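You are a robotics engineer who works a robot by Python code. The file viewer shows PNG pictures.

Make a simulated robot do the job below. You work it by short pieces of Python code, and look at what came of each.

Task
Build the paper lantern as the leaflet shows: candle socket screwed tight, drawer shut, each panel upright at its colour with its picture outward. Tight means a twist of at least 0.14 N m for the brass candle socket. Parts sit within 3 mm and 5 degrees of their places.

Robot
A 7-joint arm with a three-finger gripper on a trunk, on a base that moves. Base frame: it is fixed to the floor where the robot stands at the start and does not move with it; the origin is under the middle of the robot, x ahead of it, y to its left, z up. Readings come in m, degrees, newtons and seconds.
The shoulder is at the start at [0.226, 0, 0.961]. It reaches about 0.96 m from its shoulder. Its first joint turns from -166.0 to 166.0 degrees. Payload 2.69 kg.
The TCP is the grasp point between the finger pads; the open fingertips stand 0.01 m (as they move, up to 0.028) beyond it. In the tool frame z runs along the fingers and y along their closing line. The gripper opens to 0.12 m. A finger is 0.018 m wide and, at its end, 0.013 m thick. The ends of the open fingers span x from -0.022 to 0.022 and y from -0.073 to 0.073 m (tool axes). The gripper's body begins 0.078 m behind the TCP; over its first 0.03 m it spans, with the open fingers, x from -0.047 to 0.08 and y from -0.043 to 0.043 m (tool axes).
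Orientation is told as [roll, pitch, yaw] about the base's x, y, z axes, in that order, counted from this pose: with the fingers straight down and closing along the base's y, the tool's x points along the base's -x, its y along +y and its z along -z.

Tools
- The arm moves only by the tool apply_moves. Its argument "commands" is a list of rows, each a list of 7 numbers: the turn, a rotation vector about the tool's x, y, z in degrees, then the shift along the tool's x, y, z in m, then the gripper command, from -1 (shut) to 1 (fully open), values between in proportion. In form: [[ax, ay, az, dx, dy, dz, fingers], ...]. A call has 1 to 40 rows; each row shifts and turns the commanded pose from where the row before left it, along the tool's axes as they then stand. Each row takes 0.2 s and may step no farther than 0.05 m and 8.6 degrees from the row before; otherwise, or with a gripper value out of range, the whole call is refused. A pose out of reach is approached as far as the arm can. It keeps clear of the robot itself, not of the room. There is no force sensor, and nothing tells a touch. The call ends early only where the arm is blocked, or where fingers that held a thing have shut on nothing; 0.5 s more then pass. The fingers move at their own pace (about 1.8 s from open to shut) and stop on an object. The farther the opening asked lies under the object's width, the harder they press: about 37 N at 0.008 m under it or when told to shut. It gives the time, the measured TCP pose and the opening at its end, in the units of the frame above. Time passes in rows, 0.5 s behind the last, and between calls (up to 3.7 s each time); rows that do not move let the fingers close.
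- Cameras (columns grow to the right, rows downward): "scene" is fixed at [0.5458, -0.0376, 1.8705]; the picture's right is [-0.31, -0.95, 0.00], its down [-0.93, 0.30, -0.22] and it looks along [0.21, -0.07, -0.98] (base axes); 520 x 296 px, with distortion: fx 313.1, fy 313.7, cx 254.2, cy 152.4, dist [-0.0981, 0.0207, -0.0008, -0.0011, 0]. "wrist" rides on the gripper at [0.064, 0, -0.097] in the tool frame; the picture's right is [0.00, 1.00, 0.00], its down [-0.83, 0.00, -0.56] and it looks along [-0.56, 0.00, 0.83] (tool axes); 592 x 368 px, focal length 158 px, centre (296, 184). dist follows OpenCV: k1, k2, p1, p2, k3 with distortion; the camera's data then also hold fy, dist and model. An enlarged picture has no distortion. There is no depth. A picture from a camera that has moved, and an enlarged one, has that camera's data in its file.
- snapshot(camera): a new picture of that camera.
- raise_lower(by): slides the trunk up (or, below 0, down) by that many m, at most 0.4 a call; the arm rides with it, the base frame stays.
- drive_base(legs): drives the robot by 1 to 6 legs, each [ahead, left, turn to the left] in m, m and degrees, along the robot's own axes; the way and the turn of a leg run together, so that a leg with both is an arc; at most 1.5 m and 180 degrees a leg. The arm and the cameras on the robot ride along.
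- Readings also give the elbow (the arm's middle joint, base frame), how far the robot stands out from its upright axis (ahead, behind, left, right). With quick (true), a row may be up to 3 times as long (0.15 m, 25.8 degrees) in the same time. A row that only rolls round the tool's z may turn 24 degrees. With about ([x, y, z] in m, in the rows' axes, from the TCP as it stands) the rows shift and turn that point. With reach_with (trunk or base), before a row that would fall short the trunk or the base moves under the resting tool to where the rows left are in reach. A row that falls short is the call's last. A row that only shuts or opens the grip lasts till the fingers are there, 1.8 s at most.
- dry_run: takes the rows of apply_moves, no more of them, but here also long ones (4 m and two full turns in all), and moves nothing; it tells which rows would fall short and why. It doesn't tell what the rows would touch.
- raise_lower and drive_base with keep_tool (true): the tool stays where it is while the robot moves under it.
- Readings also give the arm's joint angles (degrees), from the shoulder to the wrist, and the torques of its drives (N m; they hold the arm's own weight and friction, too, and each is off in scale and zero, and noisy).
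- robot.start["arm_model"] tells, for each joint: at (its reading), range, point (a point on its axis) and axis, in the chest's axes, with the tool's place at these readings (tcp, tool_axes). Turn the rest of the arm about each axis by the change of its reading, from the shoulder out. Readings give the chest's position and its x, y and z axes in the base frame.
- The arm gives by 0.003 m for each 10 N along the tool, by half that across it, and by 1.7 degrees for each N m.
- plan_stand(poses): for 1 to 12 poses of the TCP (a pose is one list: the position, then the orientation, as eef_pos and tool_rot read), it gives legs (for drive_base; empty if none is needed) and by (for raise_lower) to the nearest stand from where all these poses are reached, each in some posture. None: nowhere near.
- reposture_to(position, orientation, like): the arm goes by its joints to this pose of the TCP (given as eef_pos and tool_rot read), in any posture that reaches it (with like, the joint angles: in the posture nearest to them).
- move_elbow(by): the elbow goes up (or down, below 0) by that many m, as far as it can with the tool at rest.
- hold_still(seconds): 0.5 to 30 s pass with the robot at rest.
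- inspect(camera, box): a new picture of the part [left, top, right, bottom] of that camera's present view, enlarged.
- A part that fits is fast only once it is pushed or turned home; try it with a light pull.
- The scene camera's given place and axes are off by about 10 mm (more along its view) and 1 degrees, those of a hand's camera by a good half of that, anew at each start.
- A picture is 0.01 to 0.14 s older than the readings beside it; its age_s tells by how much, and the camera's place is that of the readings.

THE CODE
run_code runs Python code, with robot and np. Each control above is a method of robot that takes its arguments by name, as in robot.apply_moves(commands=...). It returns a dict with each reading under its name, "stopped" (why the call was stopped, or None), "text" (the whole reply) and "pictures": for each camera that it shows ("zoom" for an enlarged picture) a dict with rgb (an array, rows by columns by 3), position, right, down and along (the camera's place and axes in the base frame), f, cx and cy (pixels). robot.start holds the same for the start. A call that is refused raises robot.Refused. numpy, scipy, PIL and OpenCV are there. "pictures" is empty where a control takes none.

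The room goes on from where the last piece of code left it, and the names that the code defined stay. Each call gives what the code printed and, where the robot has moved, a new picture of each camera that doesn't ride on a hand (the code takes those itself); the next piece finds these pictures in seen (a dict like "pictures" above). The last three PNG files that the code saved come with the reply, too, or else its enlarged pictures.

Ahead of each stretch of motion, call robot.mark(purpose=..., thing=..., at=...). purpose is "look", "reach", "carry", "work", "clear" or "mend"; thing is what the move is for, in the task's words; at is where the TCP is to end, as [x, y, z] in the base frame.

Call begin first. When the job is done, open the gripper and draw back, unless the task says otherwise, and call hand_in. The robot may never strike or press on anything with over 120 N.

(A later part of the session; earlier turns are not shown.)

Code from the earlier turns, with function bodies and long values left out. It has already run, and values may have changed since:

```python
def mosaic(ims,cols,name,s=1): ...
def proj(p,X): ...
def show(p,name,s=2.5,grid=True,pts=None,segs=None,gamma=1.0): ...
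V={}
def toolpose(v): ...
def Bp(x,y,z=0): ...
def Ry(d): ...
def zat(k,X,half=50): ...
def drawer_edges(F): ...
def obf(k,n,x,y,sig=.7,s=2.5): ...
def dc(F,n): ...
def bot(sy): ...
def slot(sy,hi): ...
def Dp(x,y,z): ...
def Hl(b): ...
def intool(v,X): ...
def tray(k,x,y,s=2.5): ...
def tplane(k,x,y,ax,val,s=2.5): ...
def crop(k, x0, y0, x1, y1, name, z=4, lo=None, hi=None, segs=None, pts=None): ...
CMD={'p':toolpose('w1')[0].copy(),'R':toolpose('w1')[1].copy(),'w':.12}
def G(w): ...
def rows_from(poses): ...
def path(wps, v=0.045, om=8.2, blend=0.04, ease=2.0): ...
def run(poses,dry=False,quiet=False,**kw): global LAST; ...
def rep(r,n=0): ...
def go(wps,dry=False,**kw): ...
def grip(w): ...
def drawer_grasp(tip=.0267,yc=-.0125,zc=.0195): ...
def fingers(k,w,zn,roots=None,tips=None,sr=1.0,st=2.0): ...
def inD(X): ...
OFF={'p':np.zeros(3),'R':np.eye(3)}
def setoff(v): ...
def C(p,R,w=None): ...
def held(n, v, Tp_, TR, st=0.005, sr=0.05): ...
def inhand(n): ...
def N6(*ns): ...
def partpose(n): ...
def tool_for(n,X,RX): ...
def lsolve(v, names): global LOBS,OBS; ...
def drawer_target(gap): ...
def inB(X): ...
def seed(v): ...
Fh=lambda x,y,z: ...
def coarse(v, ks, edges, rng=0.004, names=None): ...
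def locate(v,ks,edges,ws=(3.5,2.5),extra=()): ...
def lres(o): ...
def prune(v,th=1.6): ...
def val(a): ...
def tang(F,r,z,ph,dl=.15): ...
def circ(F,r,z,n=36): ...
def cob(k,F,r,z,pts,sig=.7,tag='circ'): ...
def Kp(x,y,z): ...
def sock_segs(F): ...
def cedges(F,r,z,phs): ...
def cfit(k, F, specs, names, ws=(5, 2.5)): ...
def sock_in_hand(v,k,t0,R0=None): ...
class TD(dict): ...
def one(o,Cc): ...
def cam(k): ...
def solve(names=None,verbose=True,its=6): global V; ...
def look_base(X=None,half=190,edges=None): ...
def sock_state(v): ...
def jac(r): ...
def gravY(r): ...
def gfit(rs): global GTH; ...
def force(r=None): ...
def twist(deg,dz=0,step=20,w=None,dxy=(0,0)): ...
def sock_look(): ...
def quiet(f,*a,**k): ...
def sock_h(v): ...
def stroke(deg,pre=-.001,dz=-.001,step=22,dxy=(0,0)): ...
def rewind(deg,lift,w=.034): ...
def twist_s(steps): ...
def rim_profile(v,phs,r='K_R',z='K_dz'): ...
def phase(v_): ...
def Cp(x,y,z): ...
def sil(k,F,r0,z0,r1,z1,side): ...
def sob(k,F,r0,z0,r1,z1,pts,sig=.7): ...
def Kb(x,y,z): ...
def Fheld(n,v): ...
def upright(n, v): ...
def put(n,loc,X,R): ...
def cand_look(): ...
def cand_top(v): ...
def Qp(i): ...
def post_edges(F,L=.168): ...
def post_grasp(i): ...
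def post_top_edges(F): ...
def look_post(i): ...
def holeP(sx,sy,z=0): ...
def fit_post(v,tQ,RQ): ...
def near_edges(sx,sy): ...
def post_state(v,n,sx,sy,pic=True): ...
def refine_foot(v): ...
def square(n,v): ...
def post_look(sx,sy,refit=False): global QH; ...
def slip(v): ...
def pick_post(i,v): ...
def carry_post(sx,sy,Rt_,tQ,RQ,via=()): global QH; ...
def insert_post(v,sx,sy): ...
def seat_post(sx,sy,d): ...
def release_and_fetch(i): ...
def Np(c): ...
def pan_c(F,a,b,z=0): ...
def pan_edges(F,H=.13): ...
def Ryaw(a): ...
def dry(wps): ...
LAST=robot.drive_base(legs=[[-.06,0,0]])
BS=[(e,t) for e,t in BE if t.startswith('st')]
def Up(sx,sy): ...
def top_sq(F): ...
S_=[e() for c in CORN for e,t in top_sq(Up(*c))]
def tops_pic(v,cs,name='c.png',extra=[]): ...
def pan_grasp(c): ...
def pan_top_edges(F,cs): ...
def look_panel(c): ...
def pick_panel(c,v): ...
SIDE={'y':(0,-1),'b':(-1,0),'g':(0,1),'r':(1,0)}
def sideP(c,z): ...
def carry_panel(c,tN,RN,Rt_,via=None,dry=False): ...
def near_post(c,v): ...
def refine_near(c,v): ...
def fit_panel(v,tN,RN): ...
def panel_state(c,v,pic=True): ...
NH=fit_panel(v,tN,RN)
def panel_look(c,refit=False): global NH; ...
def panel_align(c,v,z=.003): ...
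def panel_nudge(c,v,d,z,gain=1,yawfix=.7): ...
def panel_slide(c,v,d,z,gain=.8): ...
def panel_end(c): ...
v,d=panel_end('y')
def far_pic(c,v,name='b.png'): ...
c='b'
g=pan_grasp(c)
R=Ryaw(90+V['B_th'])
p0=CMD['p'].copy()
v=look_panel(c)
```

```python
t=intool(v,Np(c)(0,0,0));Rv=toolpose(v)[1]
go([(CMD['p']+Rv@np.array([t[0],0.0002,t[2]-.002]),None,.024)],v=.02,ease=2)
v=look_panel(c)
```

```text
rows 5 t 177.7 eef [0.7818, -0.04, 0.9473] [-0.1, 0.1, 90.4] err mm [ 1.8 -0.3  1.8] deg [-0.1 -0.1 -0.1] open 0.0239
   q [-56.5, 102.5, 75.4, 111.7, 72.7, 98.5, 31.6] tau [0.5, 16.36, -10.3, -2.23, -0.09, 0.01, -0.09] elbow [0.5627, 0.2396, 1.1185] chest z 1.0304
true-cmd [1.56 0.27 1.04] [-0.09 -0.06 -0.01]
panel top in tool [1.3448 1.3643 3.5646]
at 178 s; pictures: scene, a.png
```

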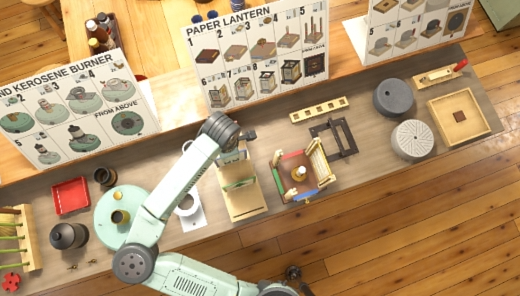

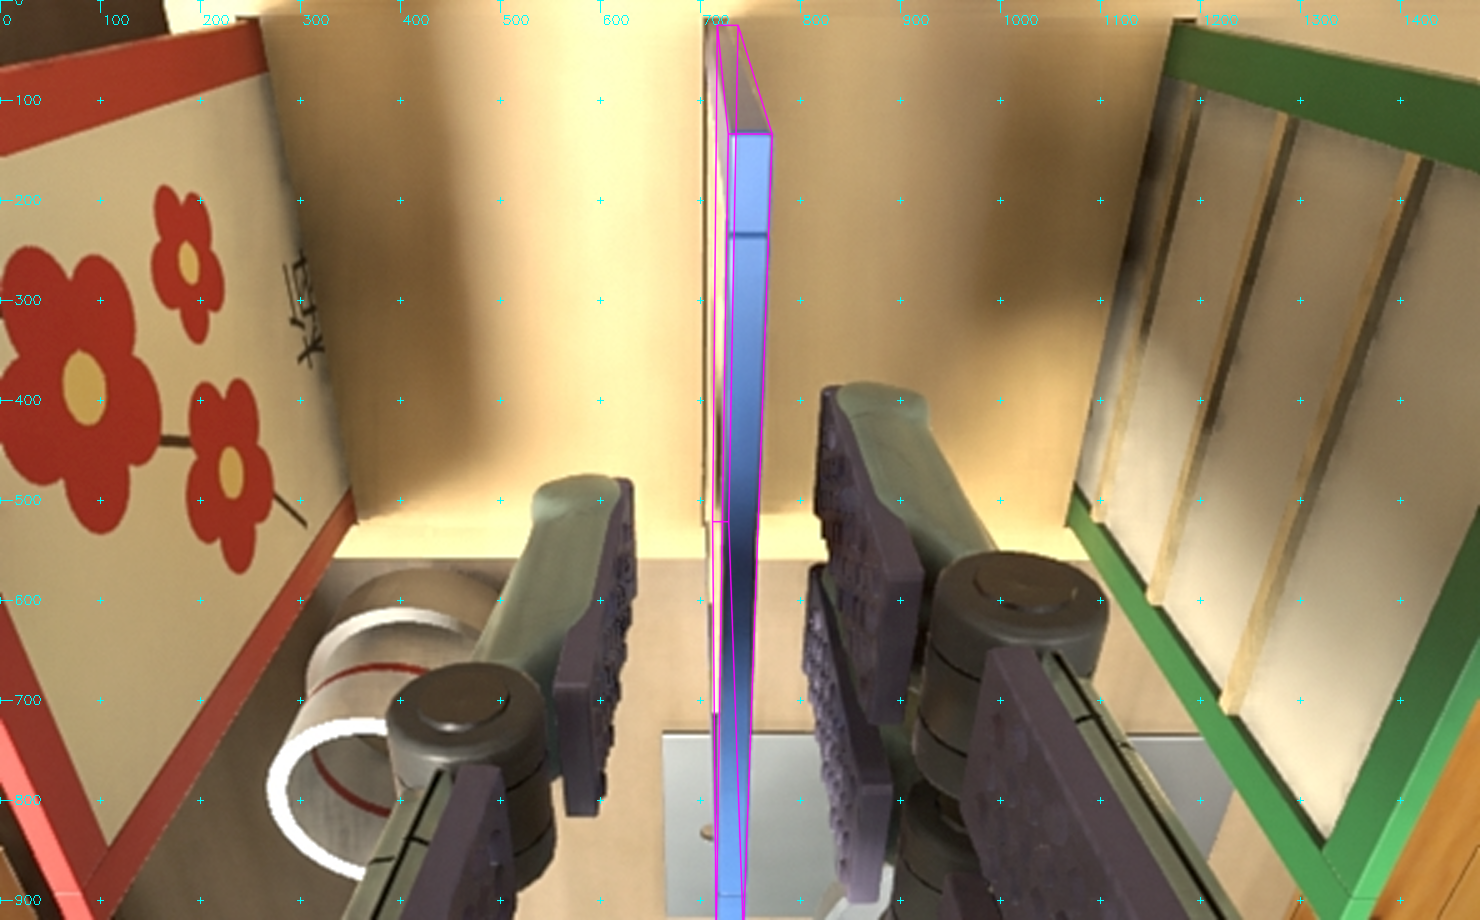

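```python
tN,RN=pick_panel(c,v)
assert .002<LAST['opening']<.007 if 'opening' in LAST else True
carry_panel(c,tN,RN,Ryaw(90))
v=look_base(Bp(0,0,.05),150,BS); refine_near(c,v); NH=fit_panel(v,tN,RN); d=panel_state(c,v)
show(v+'_base','b.png',s=2,segs=S_+[e() for e,t in BS])
```

```text
rows 1 t 178.7 eef [0.7802, -0.041, 0.9459] [-0.1, 0.1, 90.4] err mm [ 0.2 -1.3  0.4] deg [-0.1 -0.1 -0.1] open 0.0043
   q [-56.4, 102.5, 75.3, 111.7, 72.7, 98.5, 31.5] tau [0.83, 15.88, -10.05, -2.68, -0.07, -0.05, -0.1] elbow [0.5627, 0.2396, 1.1185] chest z 1.0304
rows 16 t 182.3 eef [0.6088, -0.2421, 1.1651] [-0.1, 0.2, 90.4] err mm [-0.3 -1.3  1.6] deg [-0.2  -0.1  -0.09] open 0.0043
   q [-29.3, 123.3, 52.8, 103.7, 45.5, 111.0, -4.9] tau [0.48, 11.62, -7.63, -5.79, -0.09, 0.02, -0.06] elbow [0.6114, 0.0852, 1.2476] chest z 1.0307
rms 0.42 n 24
edges 13 kept 12
true-cmd [-0.4   0.11  0.88] [-0.02  0.    0.03]
panel edges [1, 0, 1, 1, 1, 1, 1, 1] res [np.float64(0.2), np.float64(0.8), np.float64(0.2), np.float64(0.1), np.float64(1.1), np.float64(0.3), np.float64(3.4)]
NEAR mm [ 1.04  1.06 16.7 ] FAR mm [ 0.53  1.05 17.33] tilt [-0.11 -0.33]
at 182 s; pictures: scene, a.png, b.png
```

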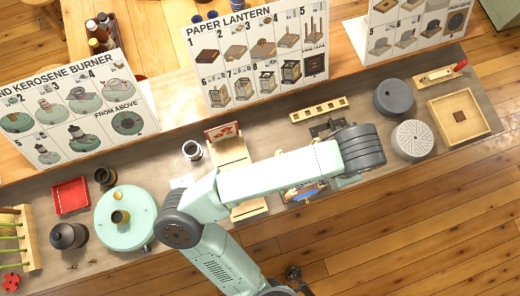

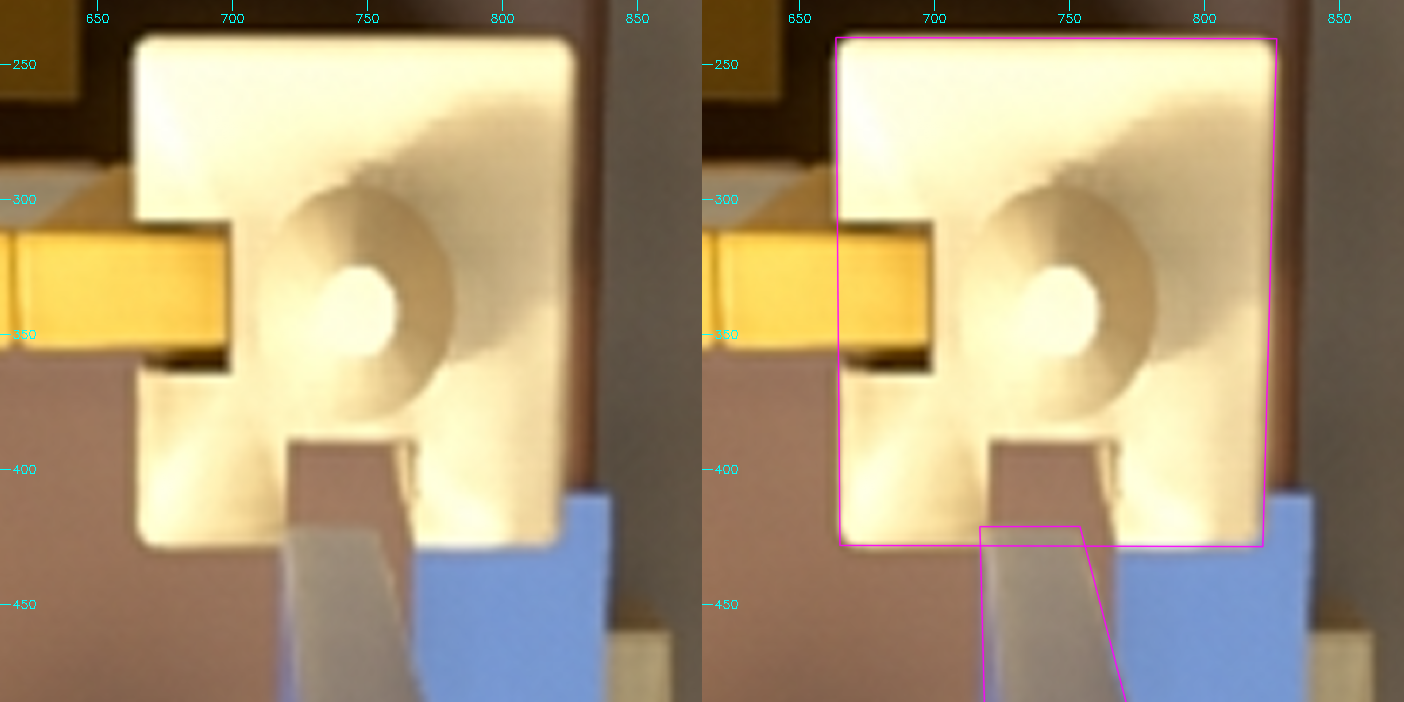

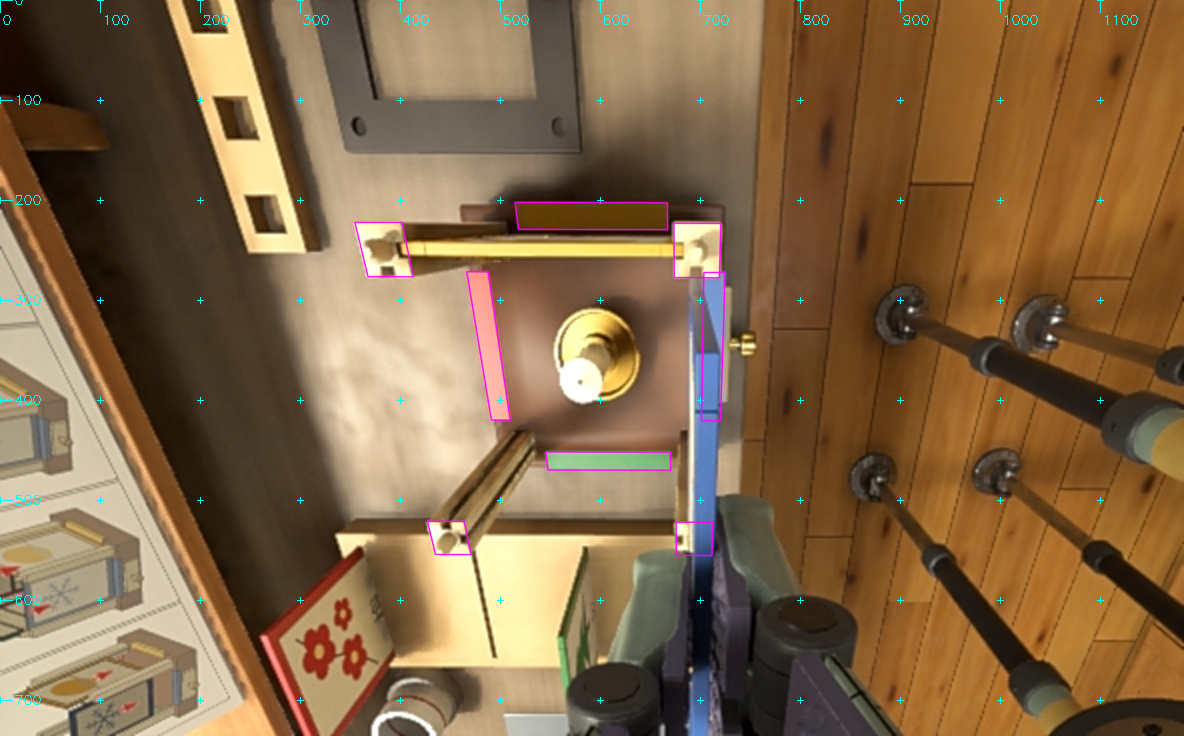

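```python
panel_align(c,v); v,d=panel_look(c,True)
```

```text
rows 4 t 183.3 eef [0.6098, -0.2399, 1.1501] [0.1, 0.6, 90.4] err mm [1.2 1.  0.6] deg [-0.27 -0.01  0.18] open 0.0043
   q [-29.9, 122.0, 53.2, 106.0, 46.2, 109.4, -5.4] tau [0.89, 11.65, -7.57, -5.17, -0.02, -0.12, -0.13] elbow [0.6136, 0.0934, 1.2406] chest z 1.0307
panel edges [0, 0, 1, 1, 1, 1, 1, 1] res [np.float64(0.4), np.float64(0.0), np.float64(0.2), np.float64(0.8), np.float64(0.3), np.float64(1.7)]
NEAR mm [ 0.87 -0.09  3.43] FAR mm [ 0.2  -0.09  3.04] tilt [0.08 0.2 ]
true-cmd [0.85 1.01 0.65] [-0.19  0.08  0.32]
force by hand [-0.6 -0.4 -2.1] twist -0.022
at 183 s; pictures: scene, a.png
```

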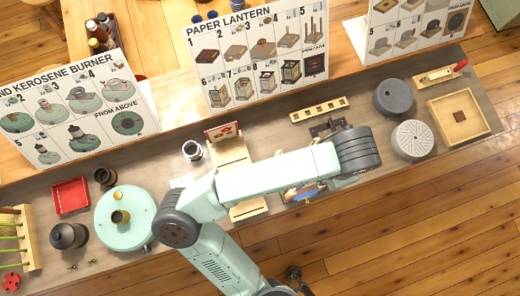

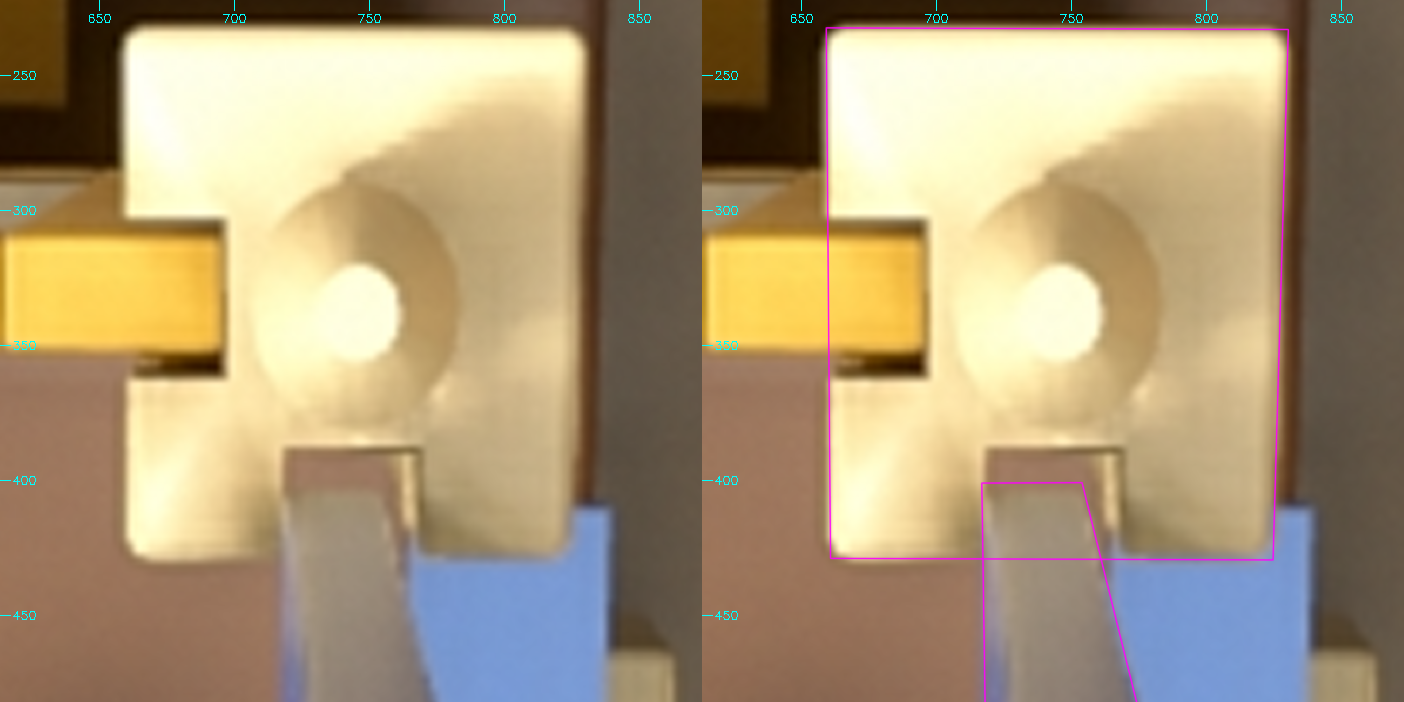

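```python
panel_nudge(c,v,d,.0014); v,d=panel_look(c)
```

```text
rows 1 t 183.8 eef [0.6105, -0.2406, 1.1469] [0.2, 0.5, 89.9] err mm [ 2.4  0.2 -0.8] deg [-0.17  0.09 -0.08] open 0.0043
   q [-29.9, 121.6, 53.4, 106.5, 46.4, 109.2, -5.1] tau [0.2, 11.67, -7.74, -5.61, -0.08, -0.04, -0.12] elbow [0.6135, 0.0929, 1.2357] chest z 1.0307
NEAR mm [ 0.2  -0.48 -0.1 ] FAR mm [ 0.52 -0.48 -0.43] tilt [0.14 0.18]
true-cmd [ 1.4   0.47 -1.01] [-0.17  0.14  0.04]
force by hand [-0.2  0.4 -0.6] twist -0.012
at 184 s; pictures: scene, a.png
```

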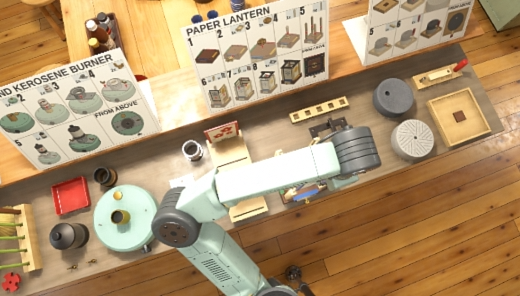

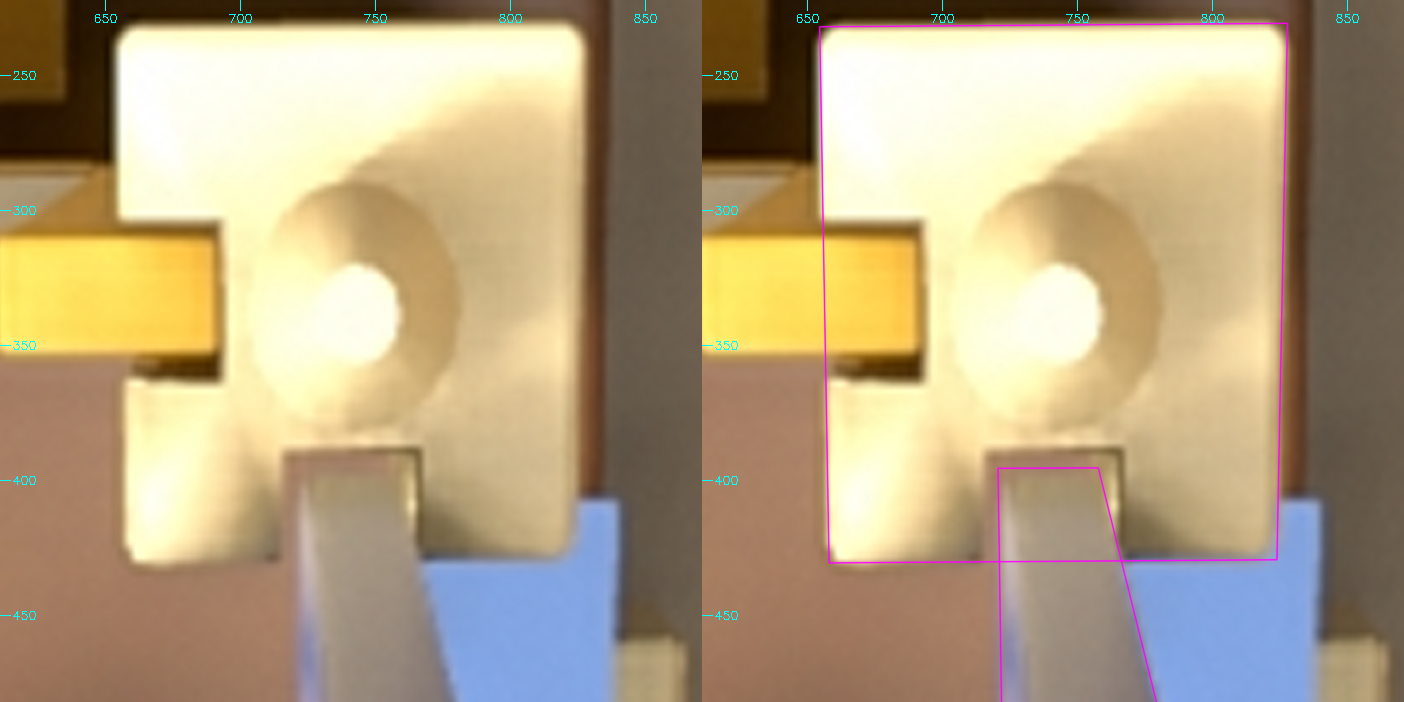

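```python
robot.mark(purpose='work',thing='blue panel',at=[0.609,-0.242,0.988])
go([(CMD['p']+[-.0003,.0002,-.009],None,0)],v=.003,ease=1); v,d=panel_look(c)
```

```text
rows 5 t 185.1 eef [0.6086, -0.2413, 1.1385] [0.2, 0.5, 89.9] err mm [ 0.8 -0.7 -0.2] deg [-0.17  0.09 -0.08] open 0.0043
   q [-30.0, 121.1, 53.9, 107.8, 46.8, 108.3, -5.5] tau [0.37, 11.53, -7.54, -5.44, -0.04, 0.0, -0.11] elbow [0.6165, 0.0934, 1.2368] chest z 1.0307
NEAR mm [-0.3  -1.51 -8.82] FAR mm [-0.   -1.51 -9.18] tilt [0.1  0.19]
true-cmd [ 1.09 -0.74 -0.75] [-0.18  0.11  0.06]
force by hand [-0.1  0.3 -1.5] twist -0.002
at 185 s; pictures: scene, a.png
```

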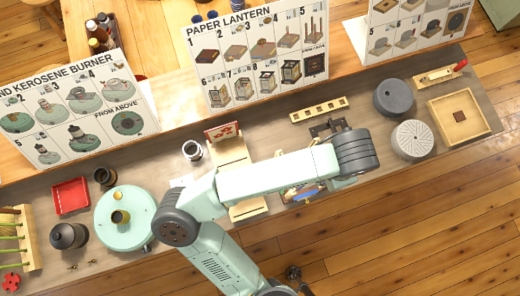

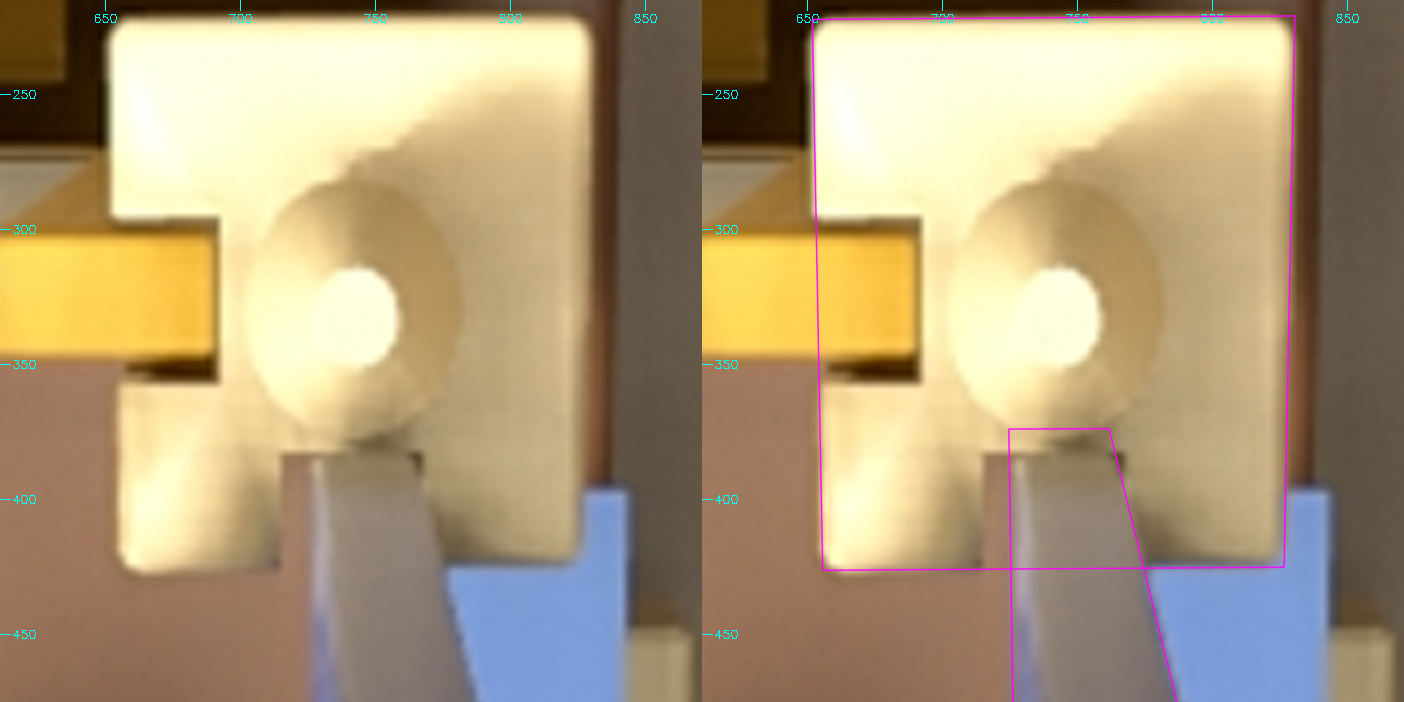

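```python
panel_slide(c,v,d,-.09); v,d=panel_look(c); far_pic(c,v)
```

```text
rows 7 t 186.8 eef [0.6081, -0.2397, 1.0564] [0.2, 0.5, 89.9] err mm [ 0.2 -0.3 -1.3] deg [-0.17  0.09 -0.19] open 0.0043
   q [-31.9, 115.4, 59.5, 119.0, 52.4, 100.5, -7.8] tau [1.06, 11.81, -7.91, -5.19, 0.06, -0.09, -0.18] elbow [0.629, 0.1123, 1.2014] chest z 1.0307
NEAR mm [ -0.54   0.29 -90.34] FAR mm [ -0.22   0.28 -90.68] tilt [0.15 0.18]
true-cmd [ 0.88 -0.17 -1.26] [-0.17  0.15 -0.06]
force by hand [-0.  -0.7 -1.8] twist -0.072
at 187 s; pictures: scene, a.png, b.png
```

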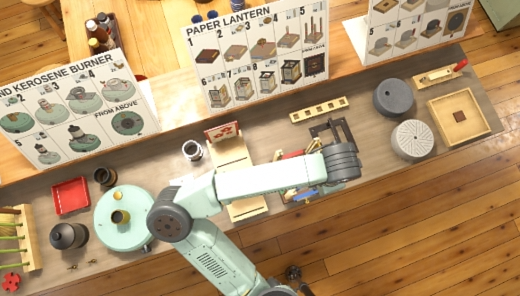

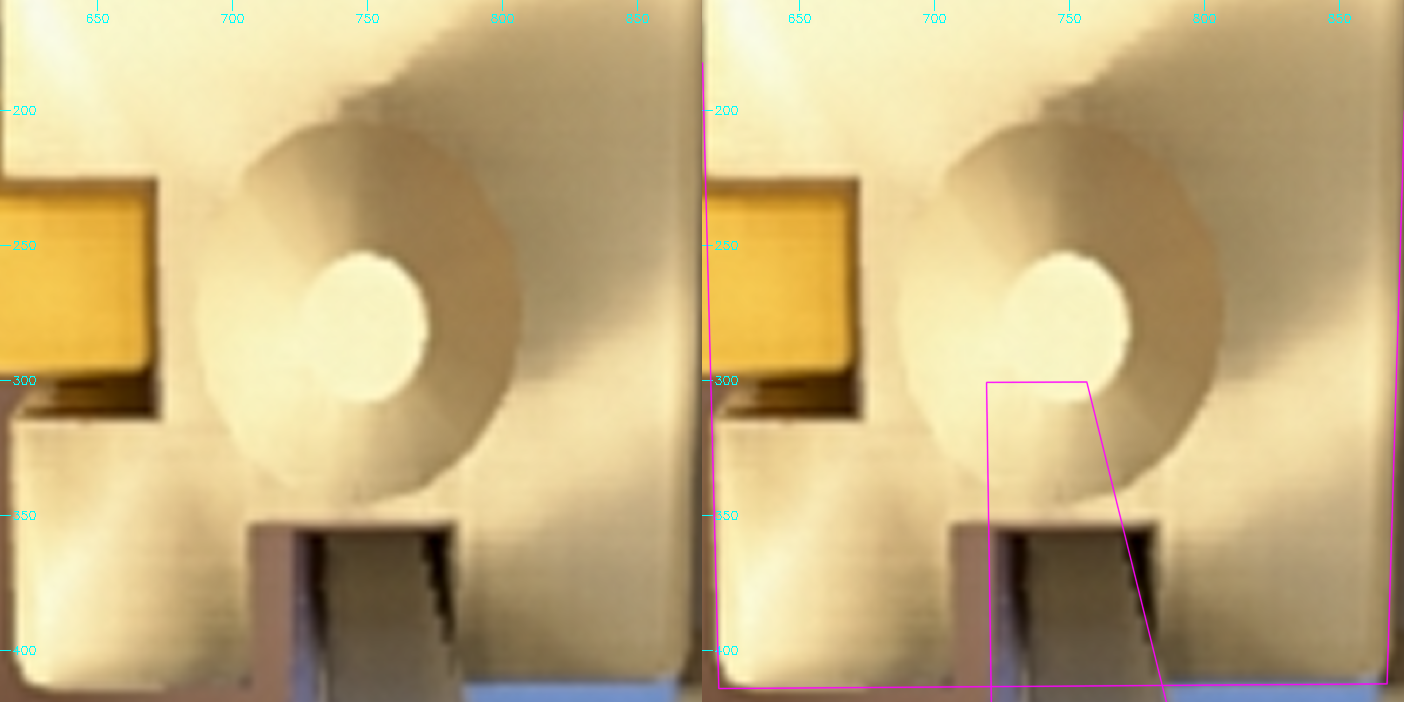

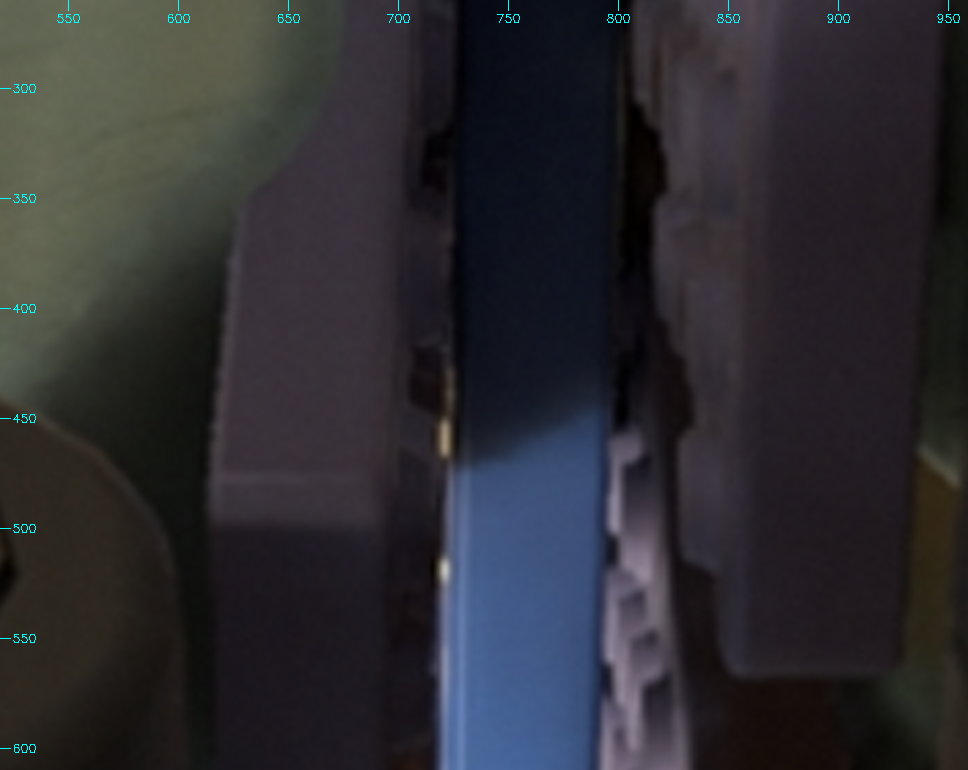

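```python
panel_slide(c,v,d,-.1605,gain=.8); v,d=panel_end(c); far_pic(c,v)
```

```text
rows 6 t 188.4 eef [0.6097, -0.2413, 0.9881] [0.2, 0.4, 89.9] err mm [ 1.5 -1.7  0.4] deg [-0.07  0.09 -0.3 ] open 0.0043
   q [-32.1, 111.5, 66.7, 126.0, 59.0, 94.3, -9.5] tau [0.98, 12.33, -6.98, -3.84, -0.01, 0.0, -0.14] elbow [0.6399, 0.1183, 1.176] chest z 1.0309
NEAR mm [   0.86   -0.03 -158.9 ] FAR mm [   1.07   -0.03 -159.04] tilt [0.07 0.07]
true-cmd [ 1.71 -0.57  0.27] [-0.06  0.08 -0.13]
force by hand [-0.1 -0.3 -5.1] twist -0.032
at 188 s; pictures: scene, a.png, b.png
```

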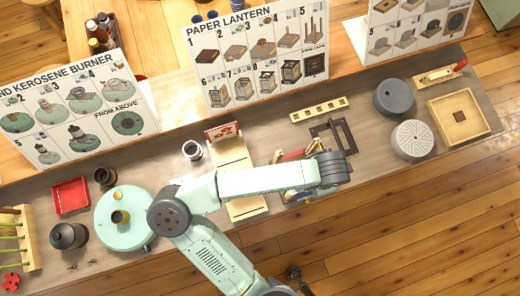

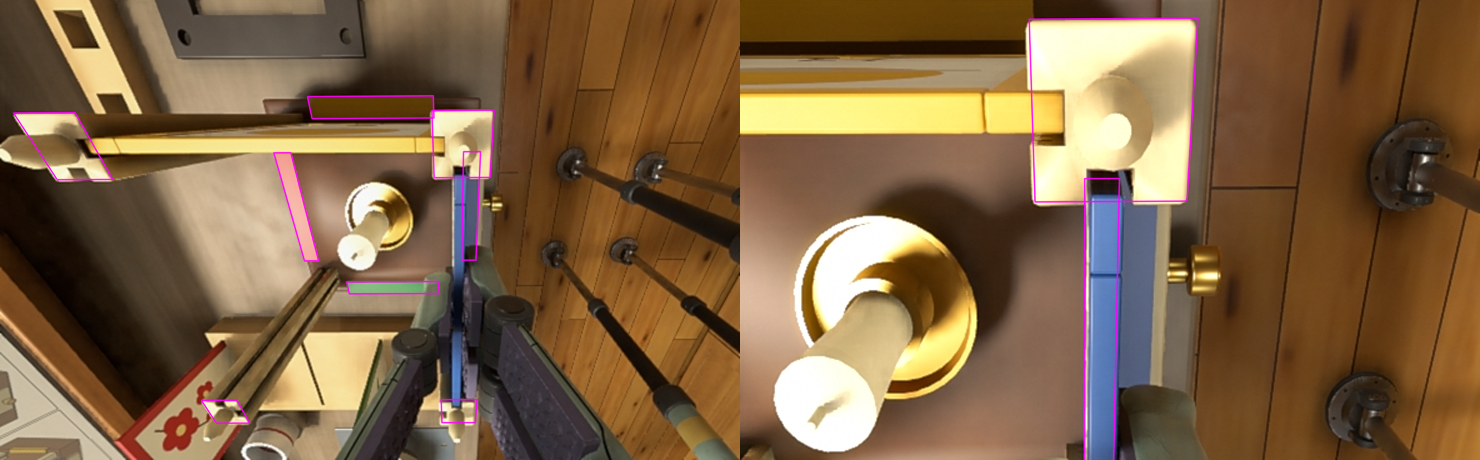

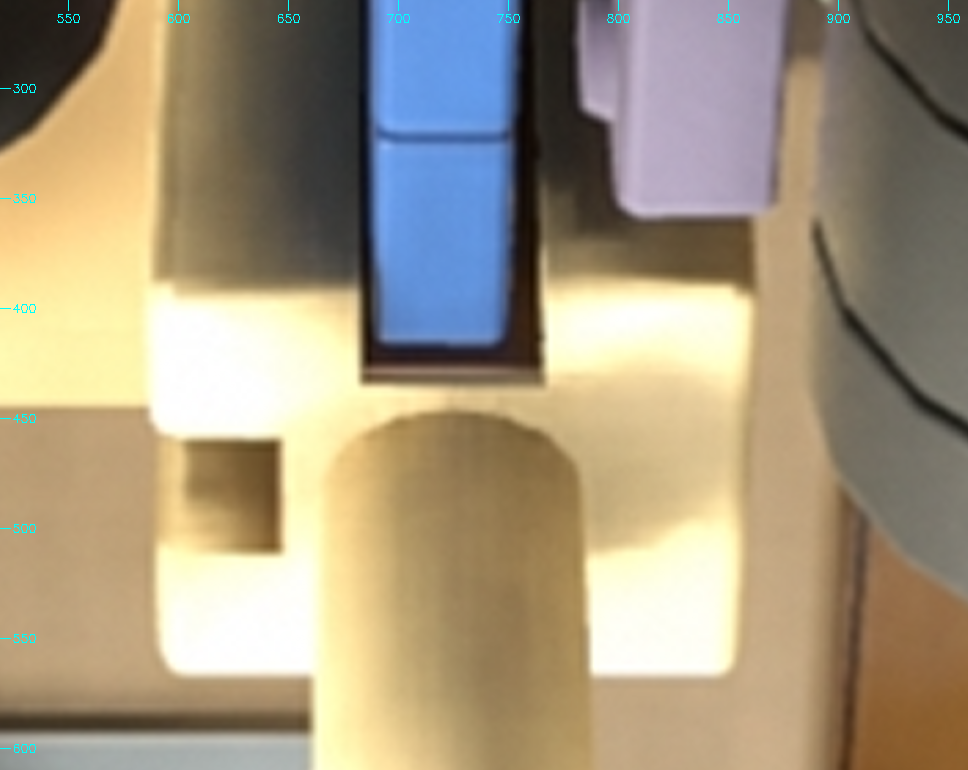

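```python
k=v+'_n2';zat(k,Up(*near_post(c,v))(0,0.005,0),49)
F=Fheld(NH,v)
show(k,'a.png',2.5,segs=S_+[e() for e,t in pan_edges(F,'N_H') if t in('x11','y01','y11')])
print(inhand(NH),tN,V['N_w'],V['N_H'],V['U_z'])
k=v+'_far';show(k,'b.png',2.5,segs=S_+[e() for e,t in pan_edges(F,'N_H') if t in('x11','x01','y01','y11')])
```

```text
(array([ 0.0022, -0.0004,  0.003 ]), array([[ 0.0053,  1.    ,  0.0056],
       [ 1.    , -0.0053,  0.0021],
       [ 0.0022,  0.0055, -1.    ]])) [0.0013 0.     0.0036] 0.05377606793016771 0.159 0.1602
at 188 s; pictures: a.png, b.png
```

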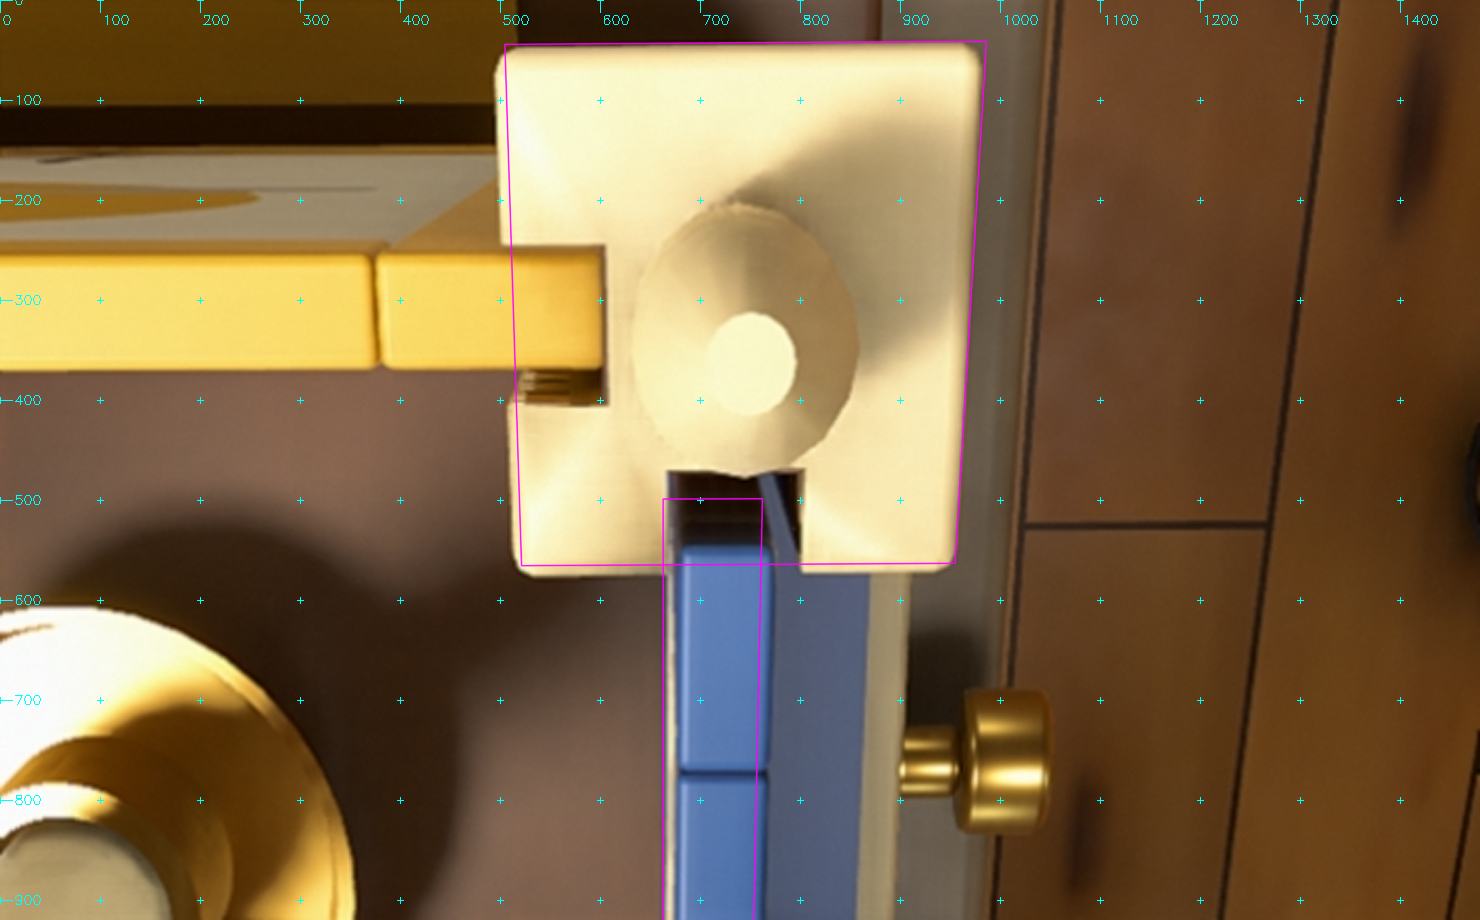

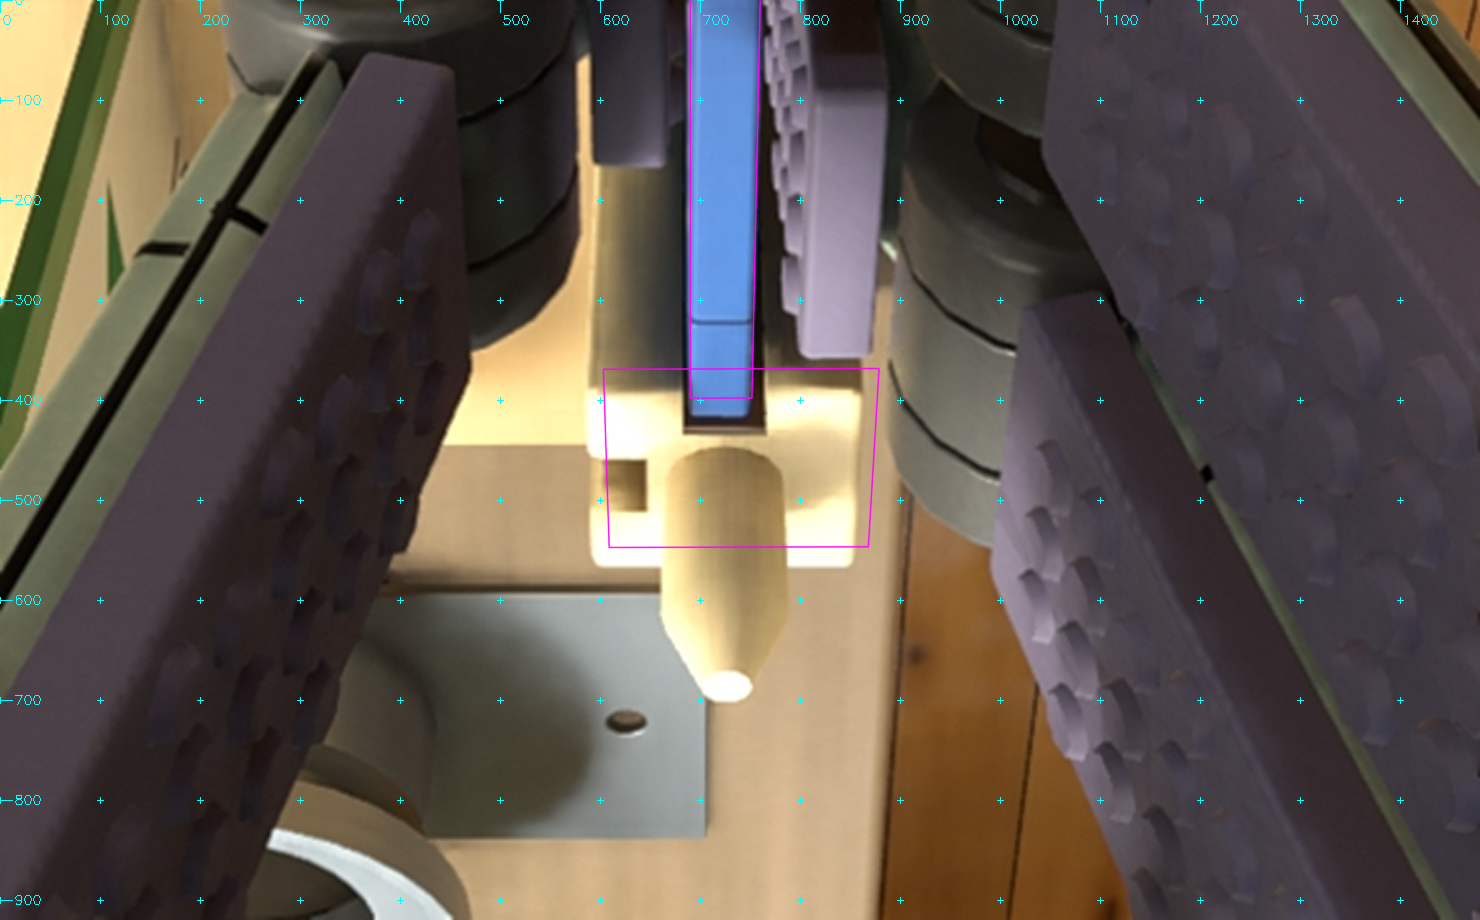

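```python
robot.mark(purpose='clear',thing='blue panel',at=[0.609,-0.242,1.068])
dp=np.array([-.0008,-.0014,0])
run([(CMD['p']+dp,CMD['R'],0),(CMD['p']+dp,CMD['R'],.024)])
OFF['p']=np.array([.001,-.0005,-.001]);OFF['R']=np.eye(3)
c='g';g=pan_grasp(c);R=Ryaw(90)
robot.mark(purpose='reach',thing='green panel',at=g.tolist())
p0=CMD['p'].copy()
go([(np.array([p0[0],p0[1],1.068]),None,.024),C(g+[0,0,.12],R,.024),C(g+[0,0,.05],R,.024)],blend=[.02,.03],v=.04,ease=3)
v=look_panel(c)
```

```text
rows 2 t 189.5 eef [0.609, -0.2405, 0.9873] [0.2, 0.4, 89.9] err mm [ 1.6  0.5 -0.4] deg [-0.07  0.09 -0.3 ] open 0.0239
   q [-32.0, 111.5, 66.8, 126.2, 59.0, 94.1, -9.8] tau [0.74, 12.0, -8.7, -4.6, -0.12, -0.02, -0.09] elbow [0.6397, 0.1205, 1.1761] chest z 1.0307
rows 13 t 192.4 eef [0.6876, -0.0411, 0.9968] [0.0, 0.2, 90.4] err mm [-1.2  0.2  0.8] deg [-0.2  -0.   -0.09] open 0.0239
   q [-64.2, 104.8, 63.4, 124.2, 62.1, 102.2, 23.0] tau [0.38, 13.83, -9.08, -3.79, -0.11, 0.01, -0.14] elbow [0.5208, 0.2687, 1.1391] chest z 1.0309
true-cmd [-0.47  0.4   0.66] [-0.16  0.04  0.07]
panel top in tool [ 0.7624 -1.5033 53.6607]
at 192 s; pictures: scene, a.png
```

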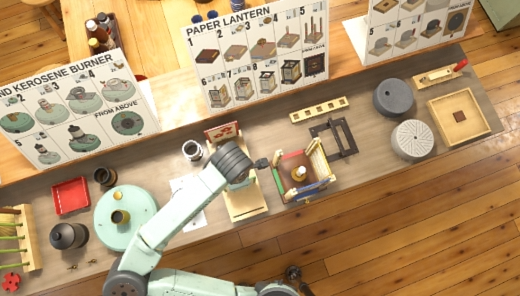

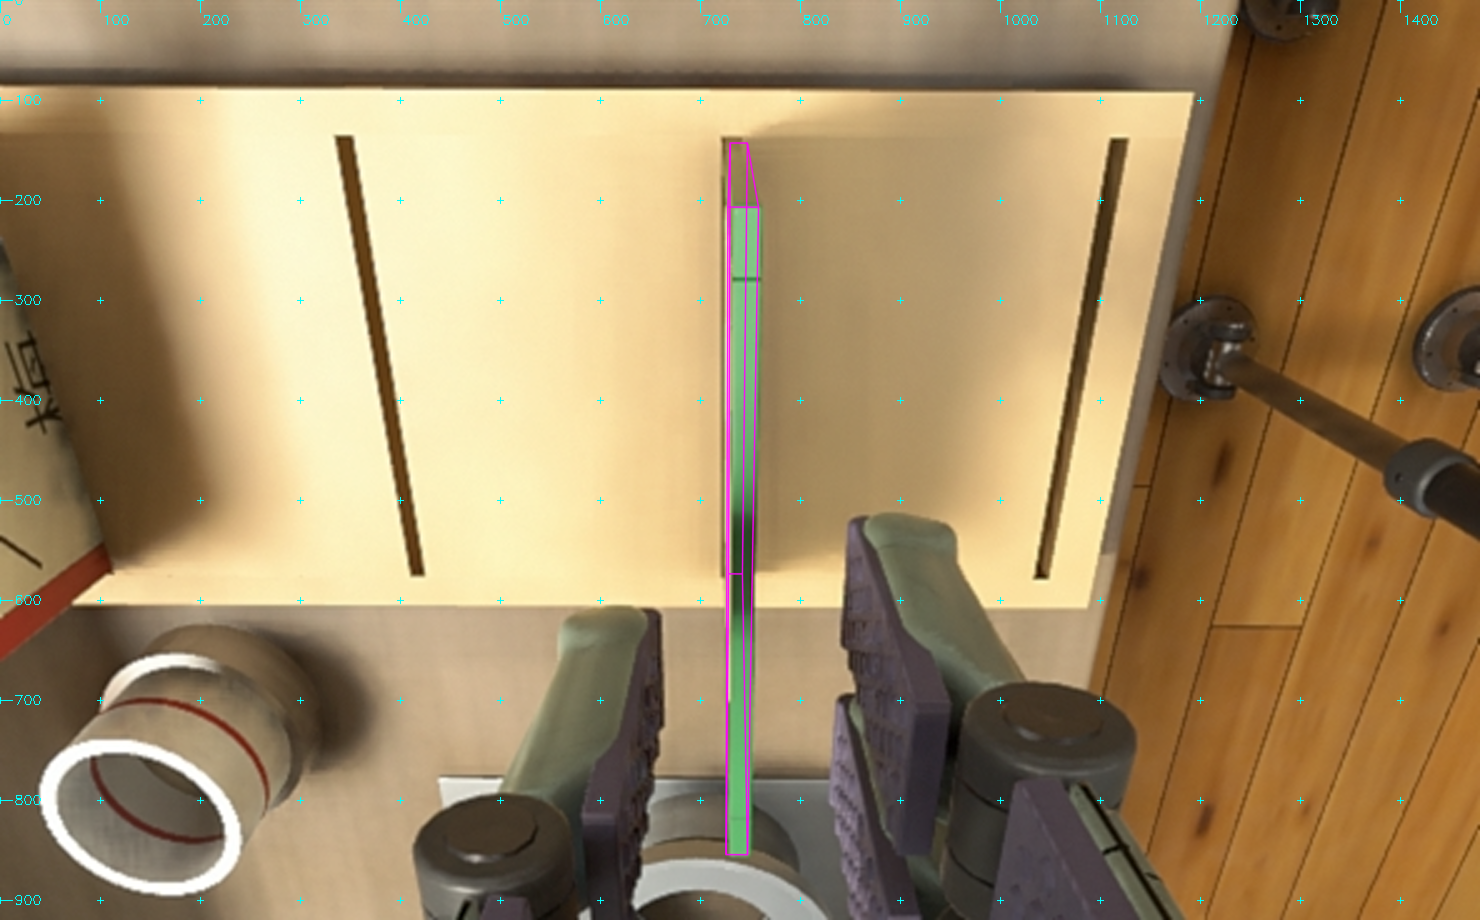

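```python
t=intool(v,Np(c)(0,0,0));Rv=toolpose(v)[1]
go([(CMD['p']+Rv@np.array([t[0],-0.0013,t[2]-.002]),None,.024)],v=.02,ease=2)
v=look_panel(c)
tN_=intool(v,Np(c)(0,0,0));tN_[1]=0
sv=dict(OFF)
```

```text
rows 5 t 193.7 eef [0.6893, -0.0434, 0.9445] [0.1, 0.2, 90.3] err mm [-0.8 -1.2  0.2] deg [-0.2   0.1  -0.19] open 0.0239
   q [-64.5, 101.3, 69.6, 128.5, 68.1, 98.2, 22.0] tau [0.62, 13.91, -9.09, -3.29, -0.07, -0.02, -0.14] elbow [0.5244, 0.2737, 1.1168] chest z 1.0309
true-cmd [-0.6  -0.34 -0.77] [-0.18  0.11 -0.03]
panel top in tool [-0.7365 -0.3352  0.5677]
at 194 s; pictures: scene, a.png
```

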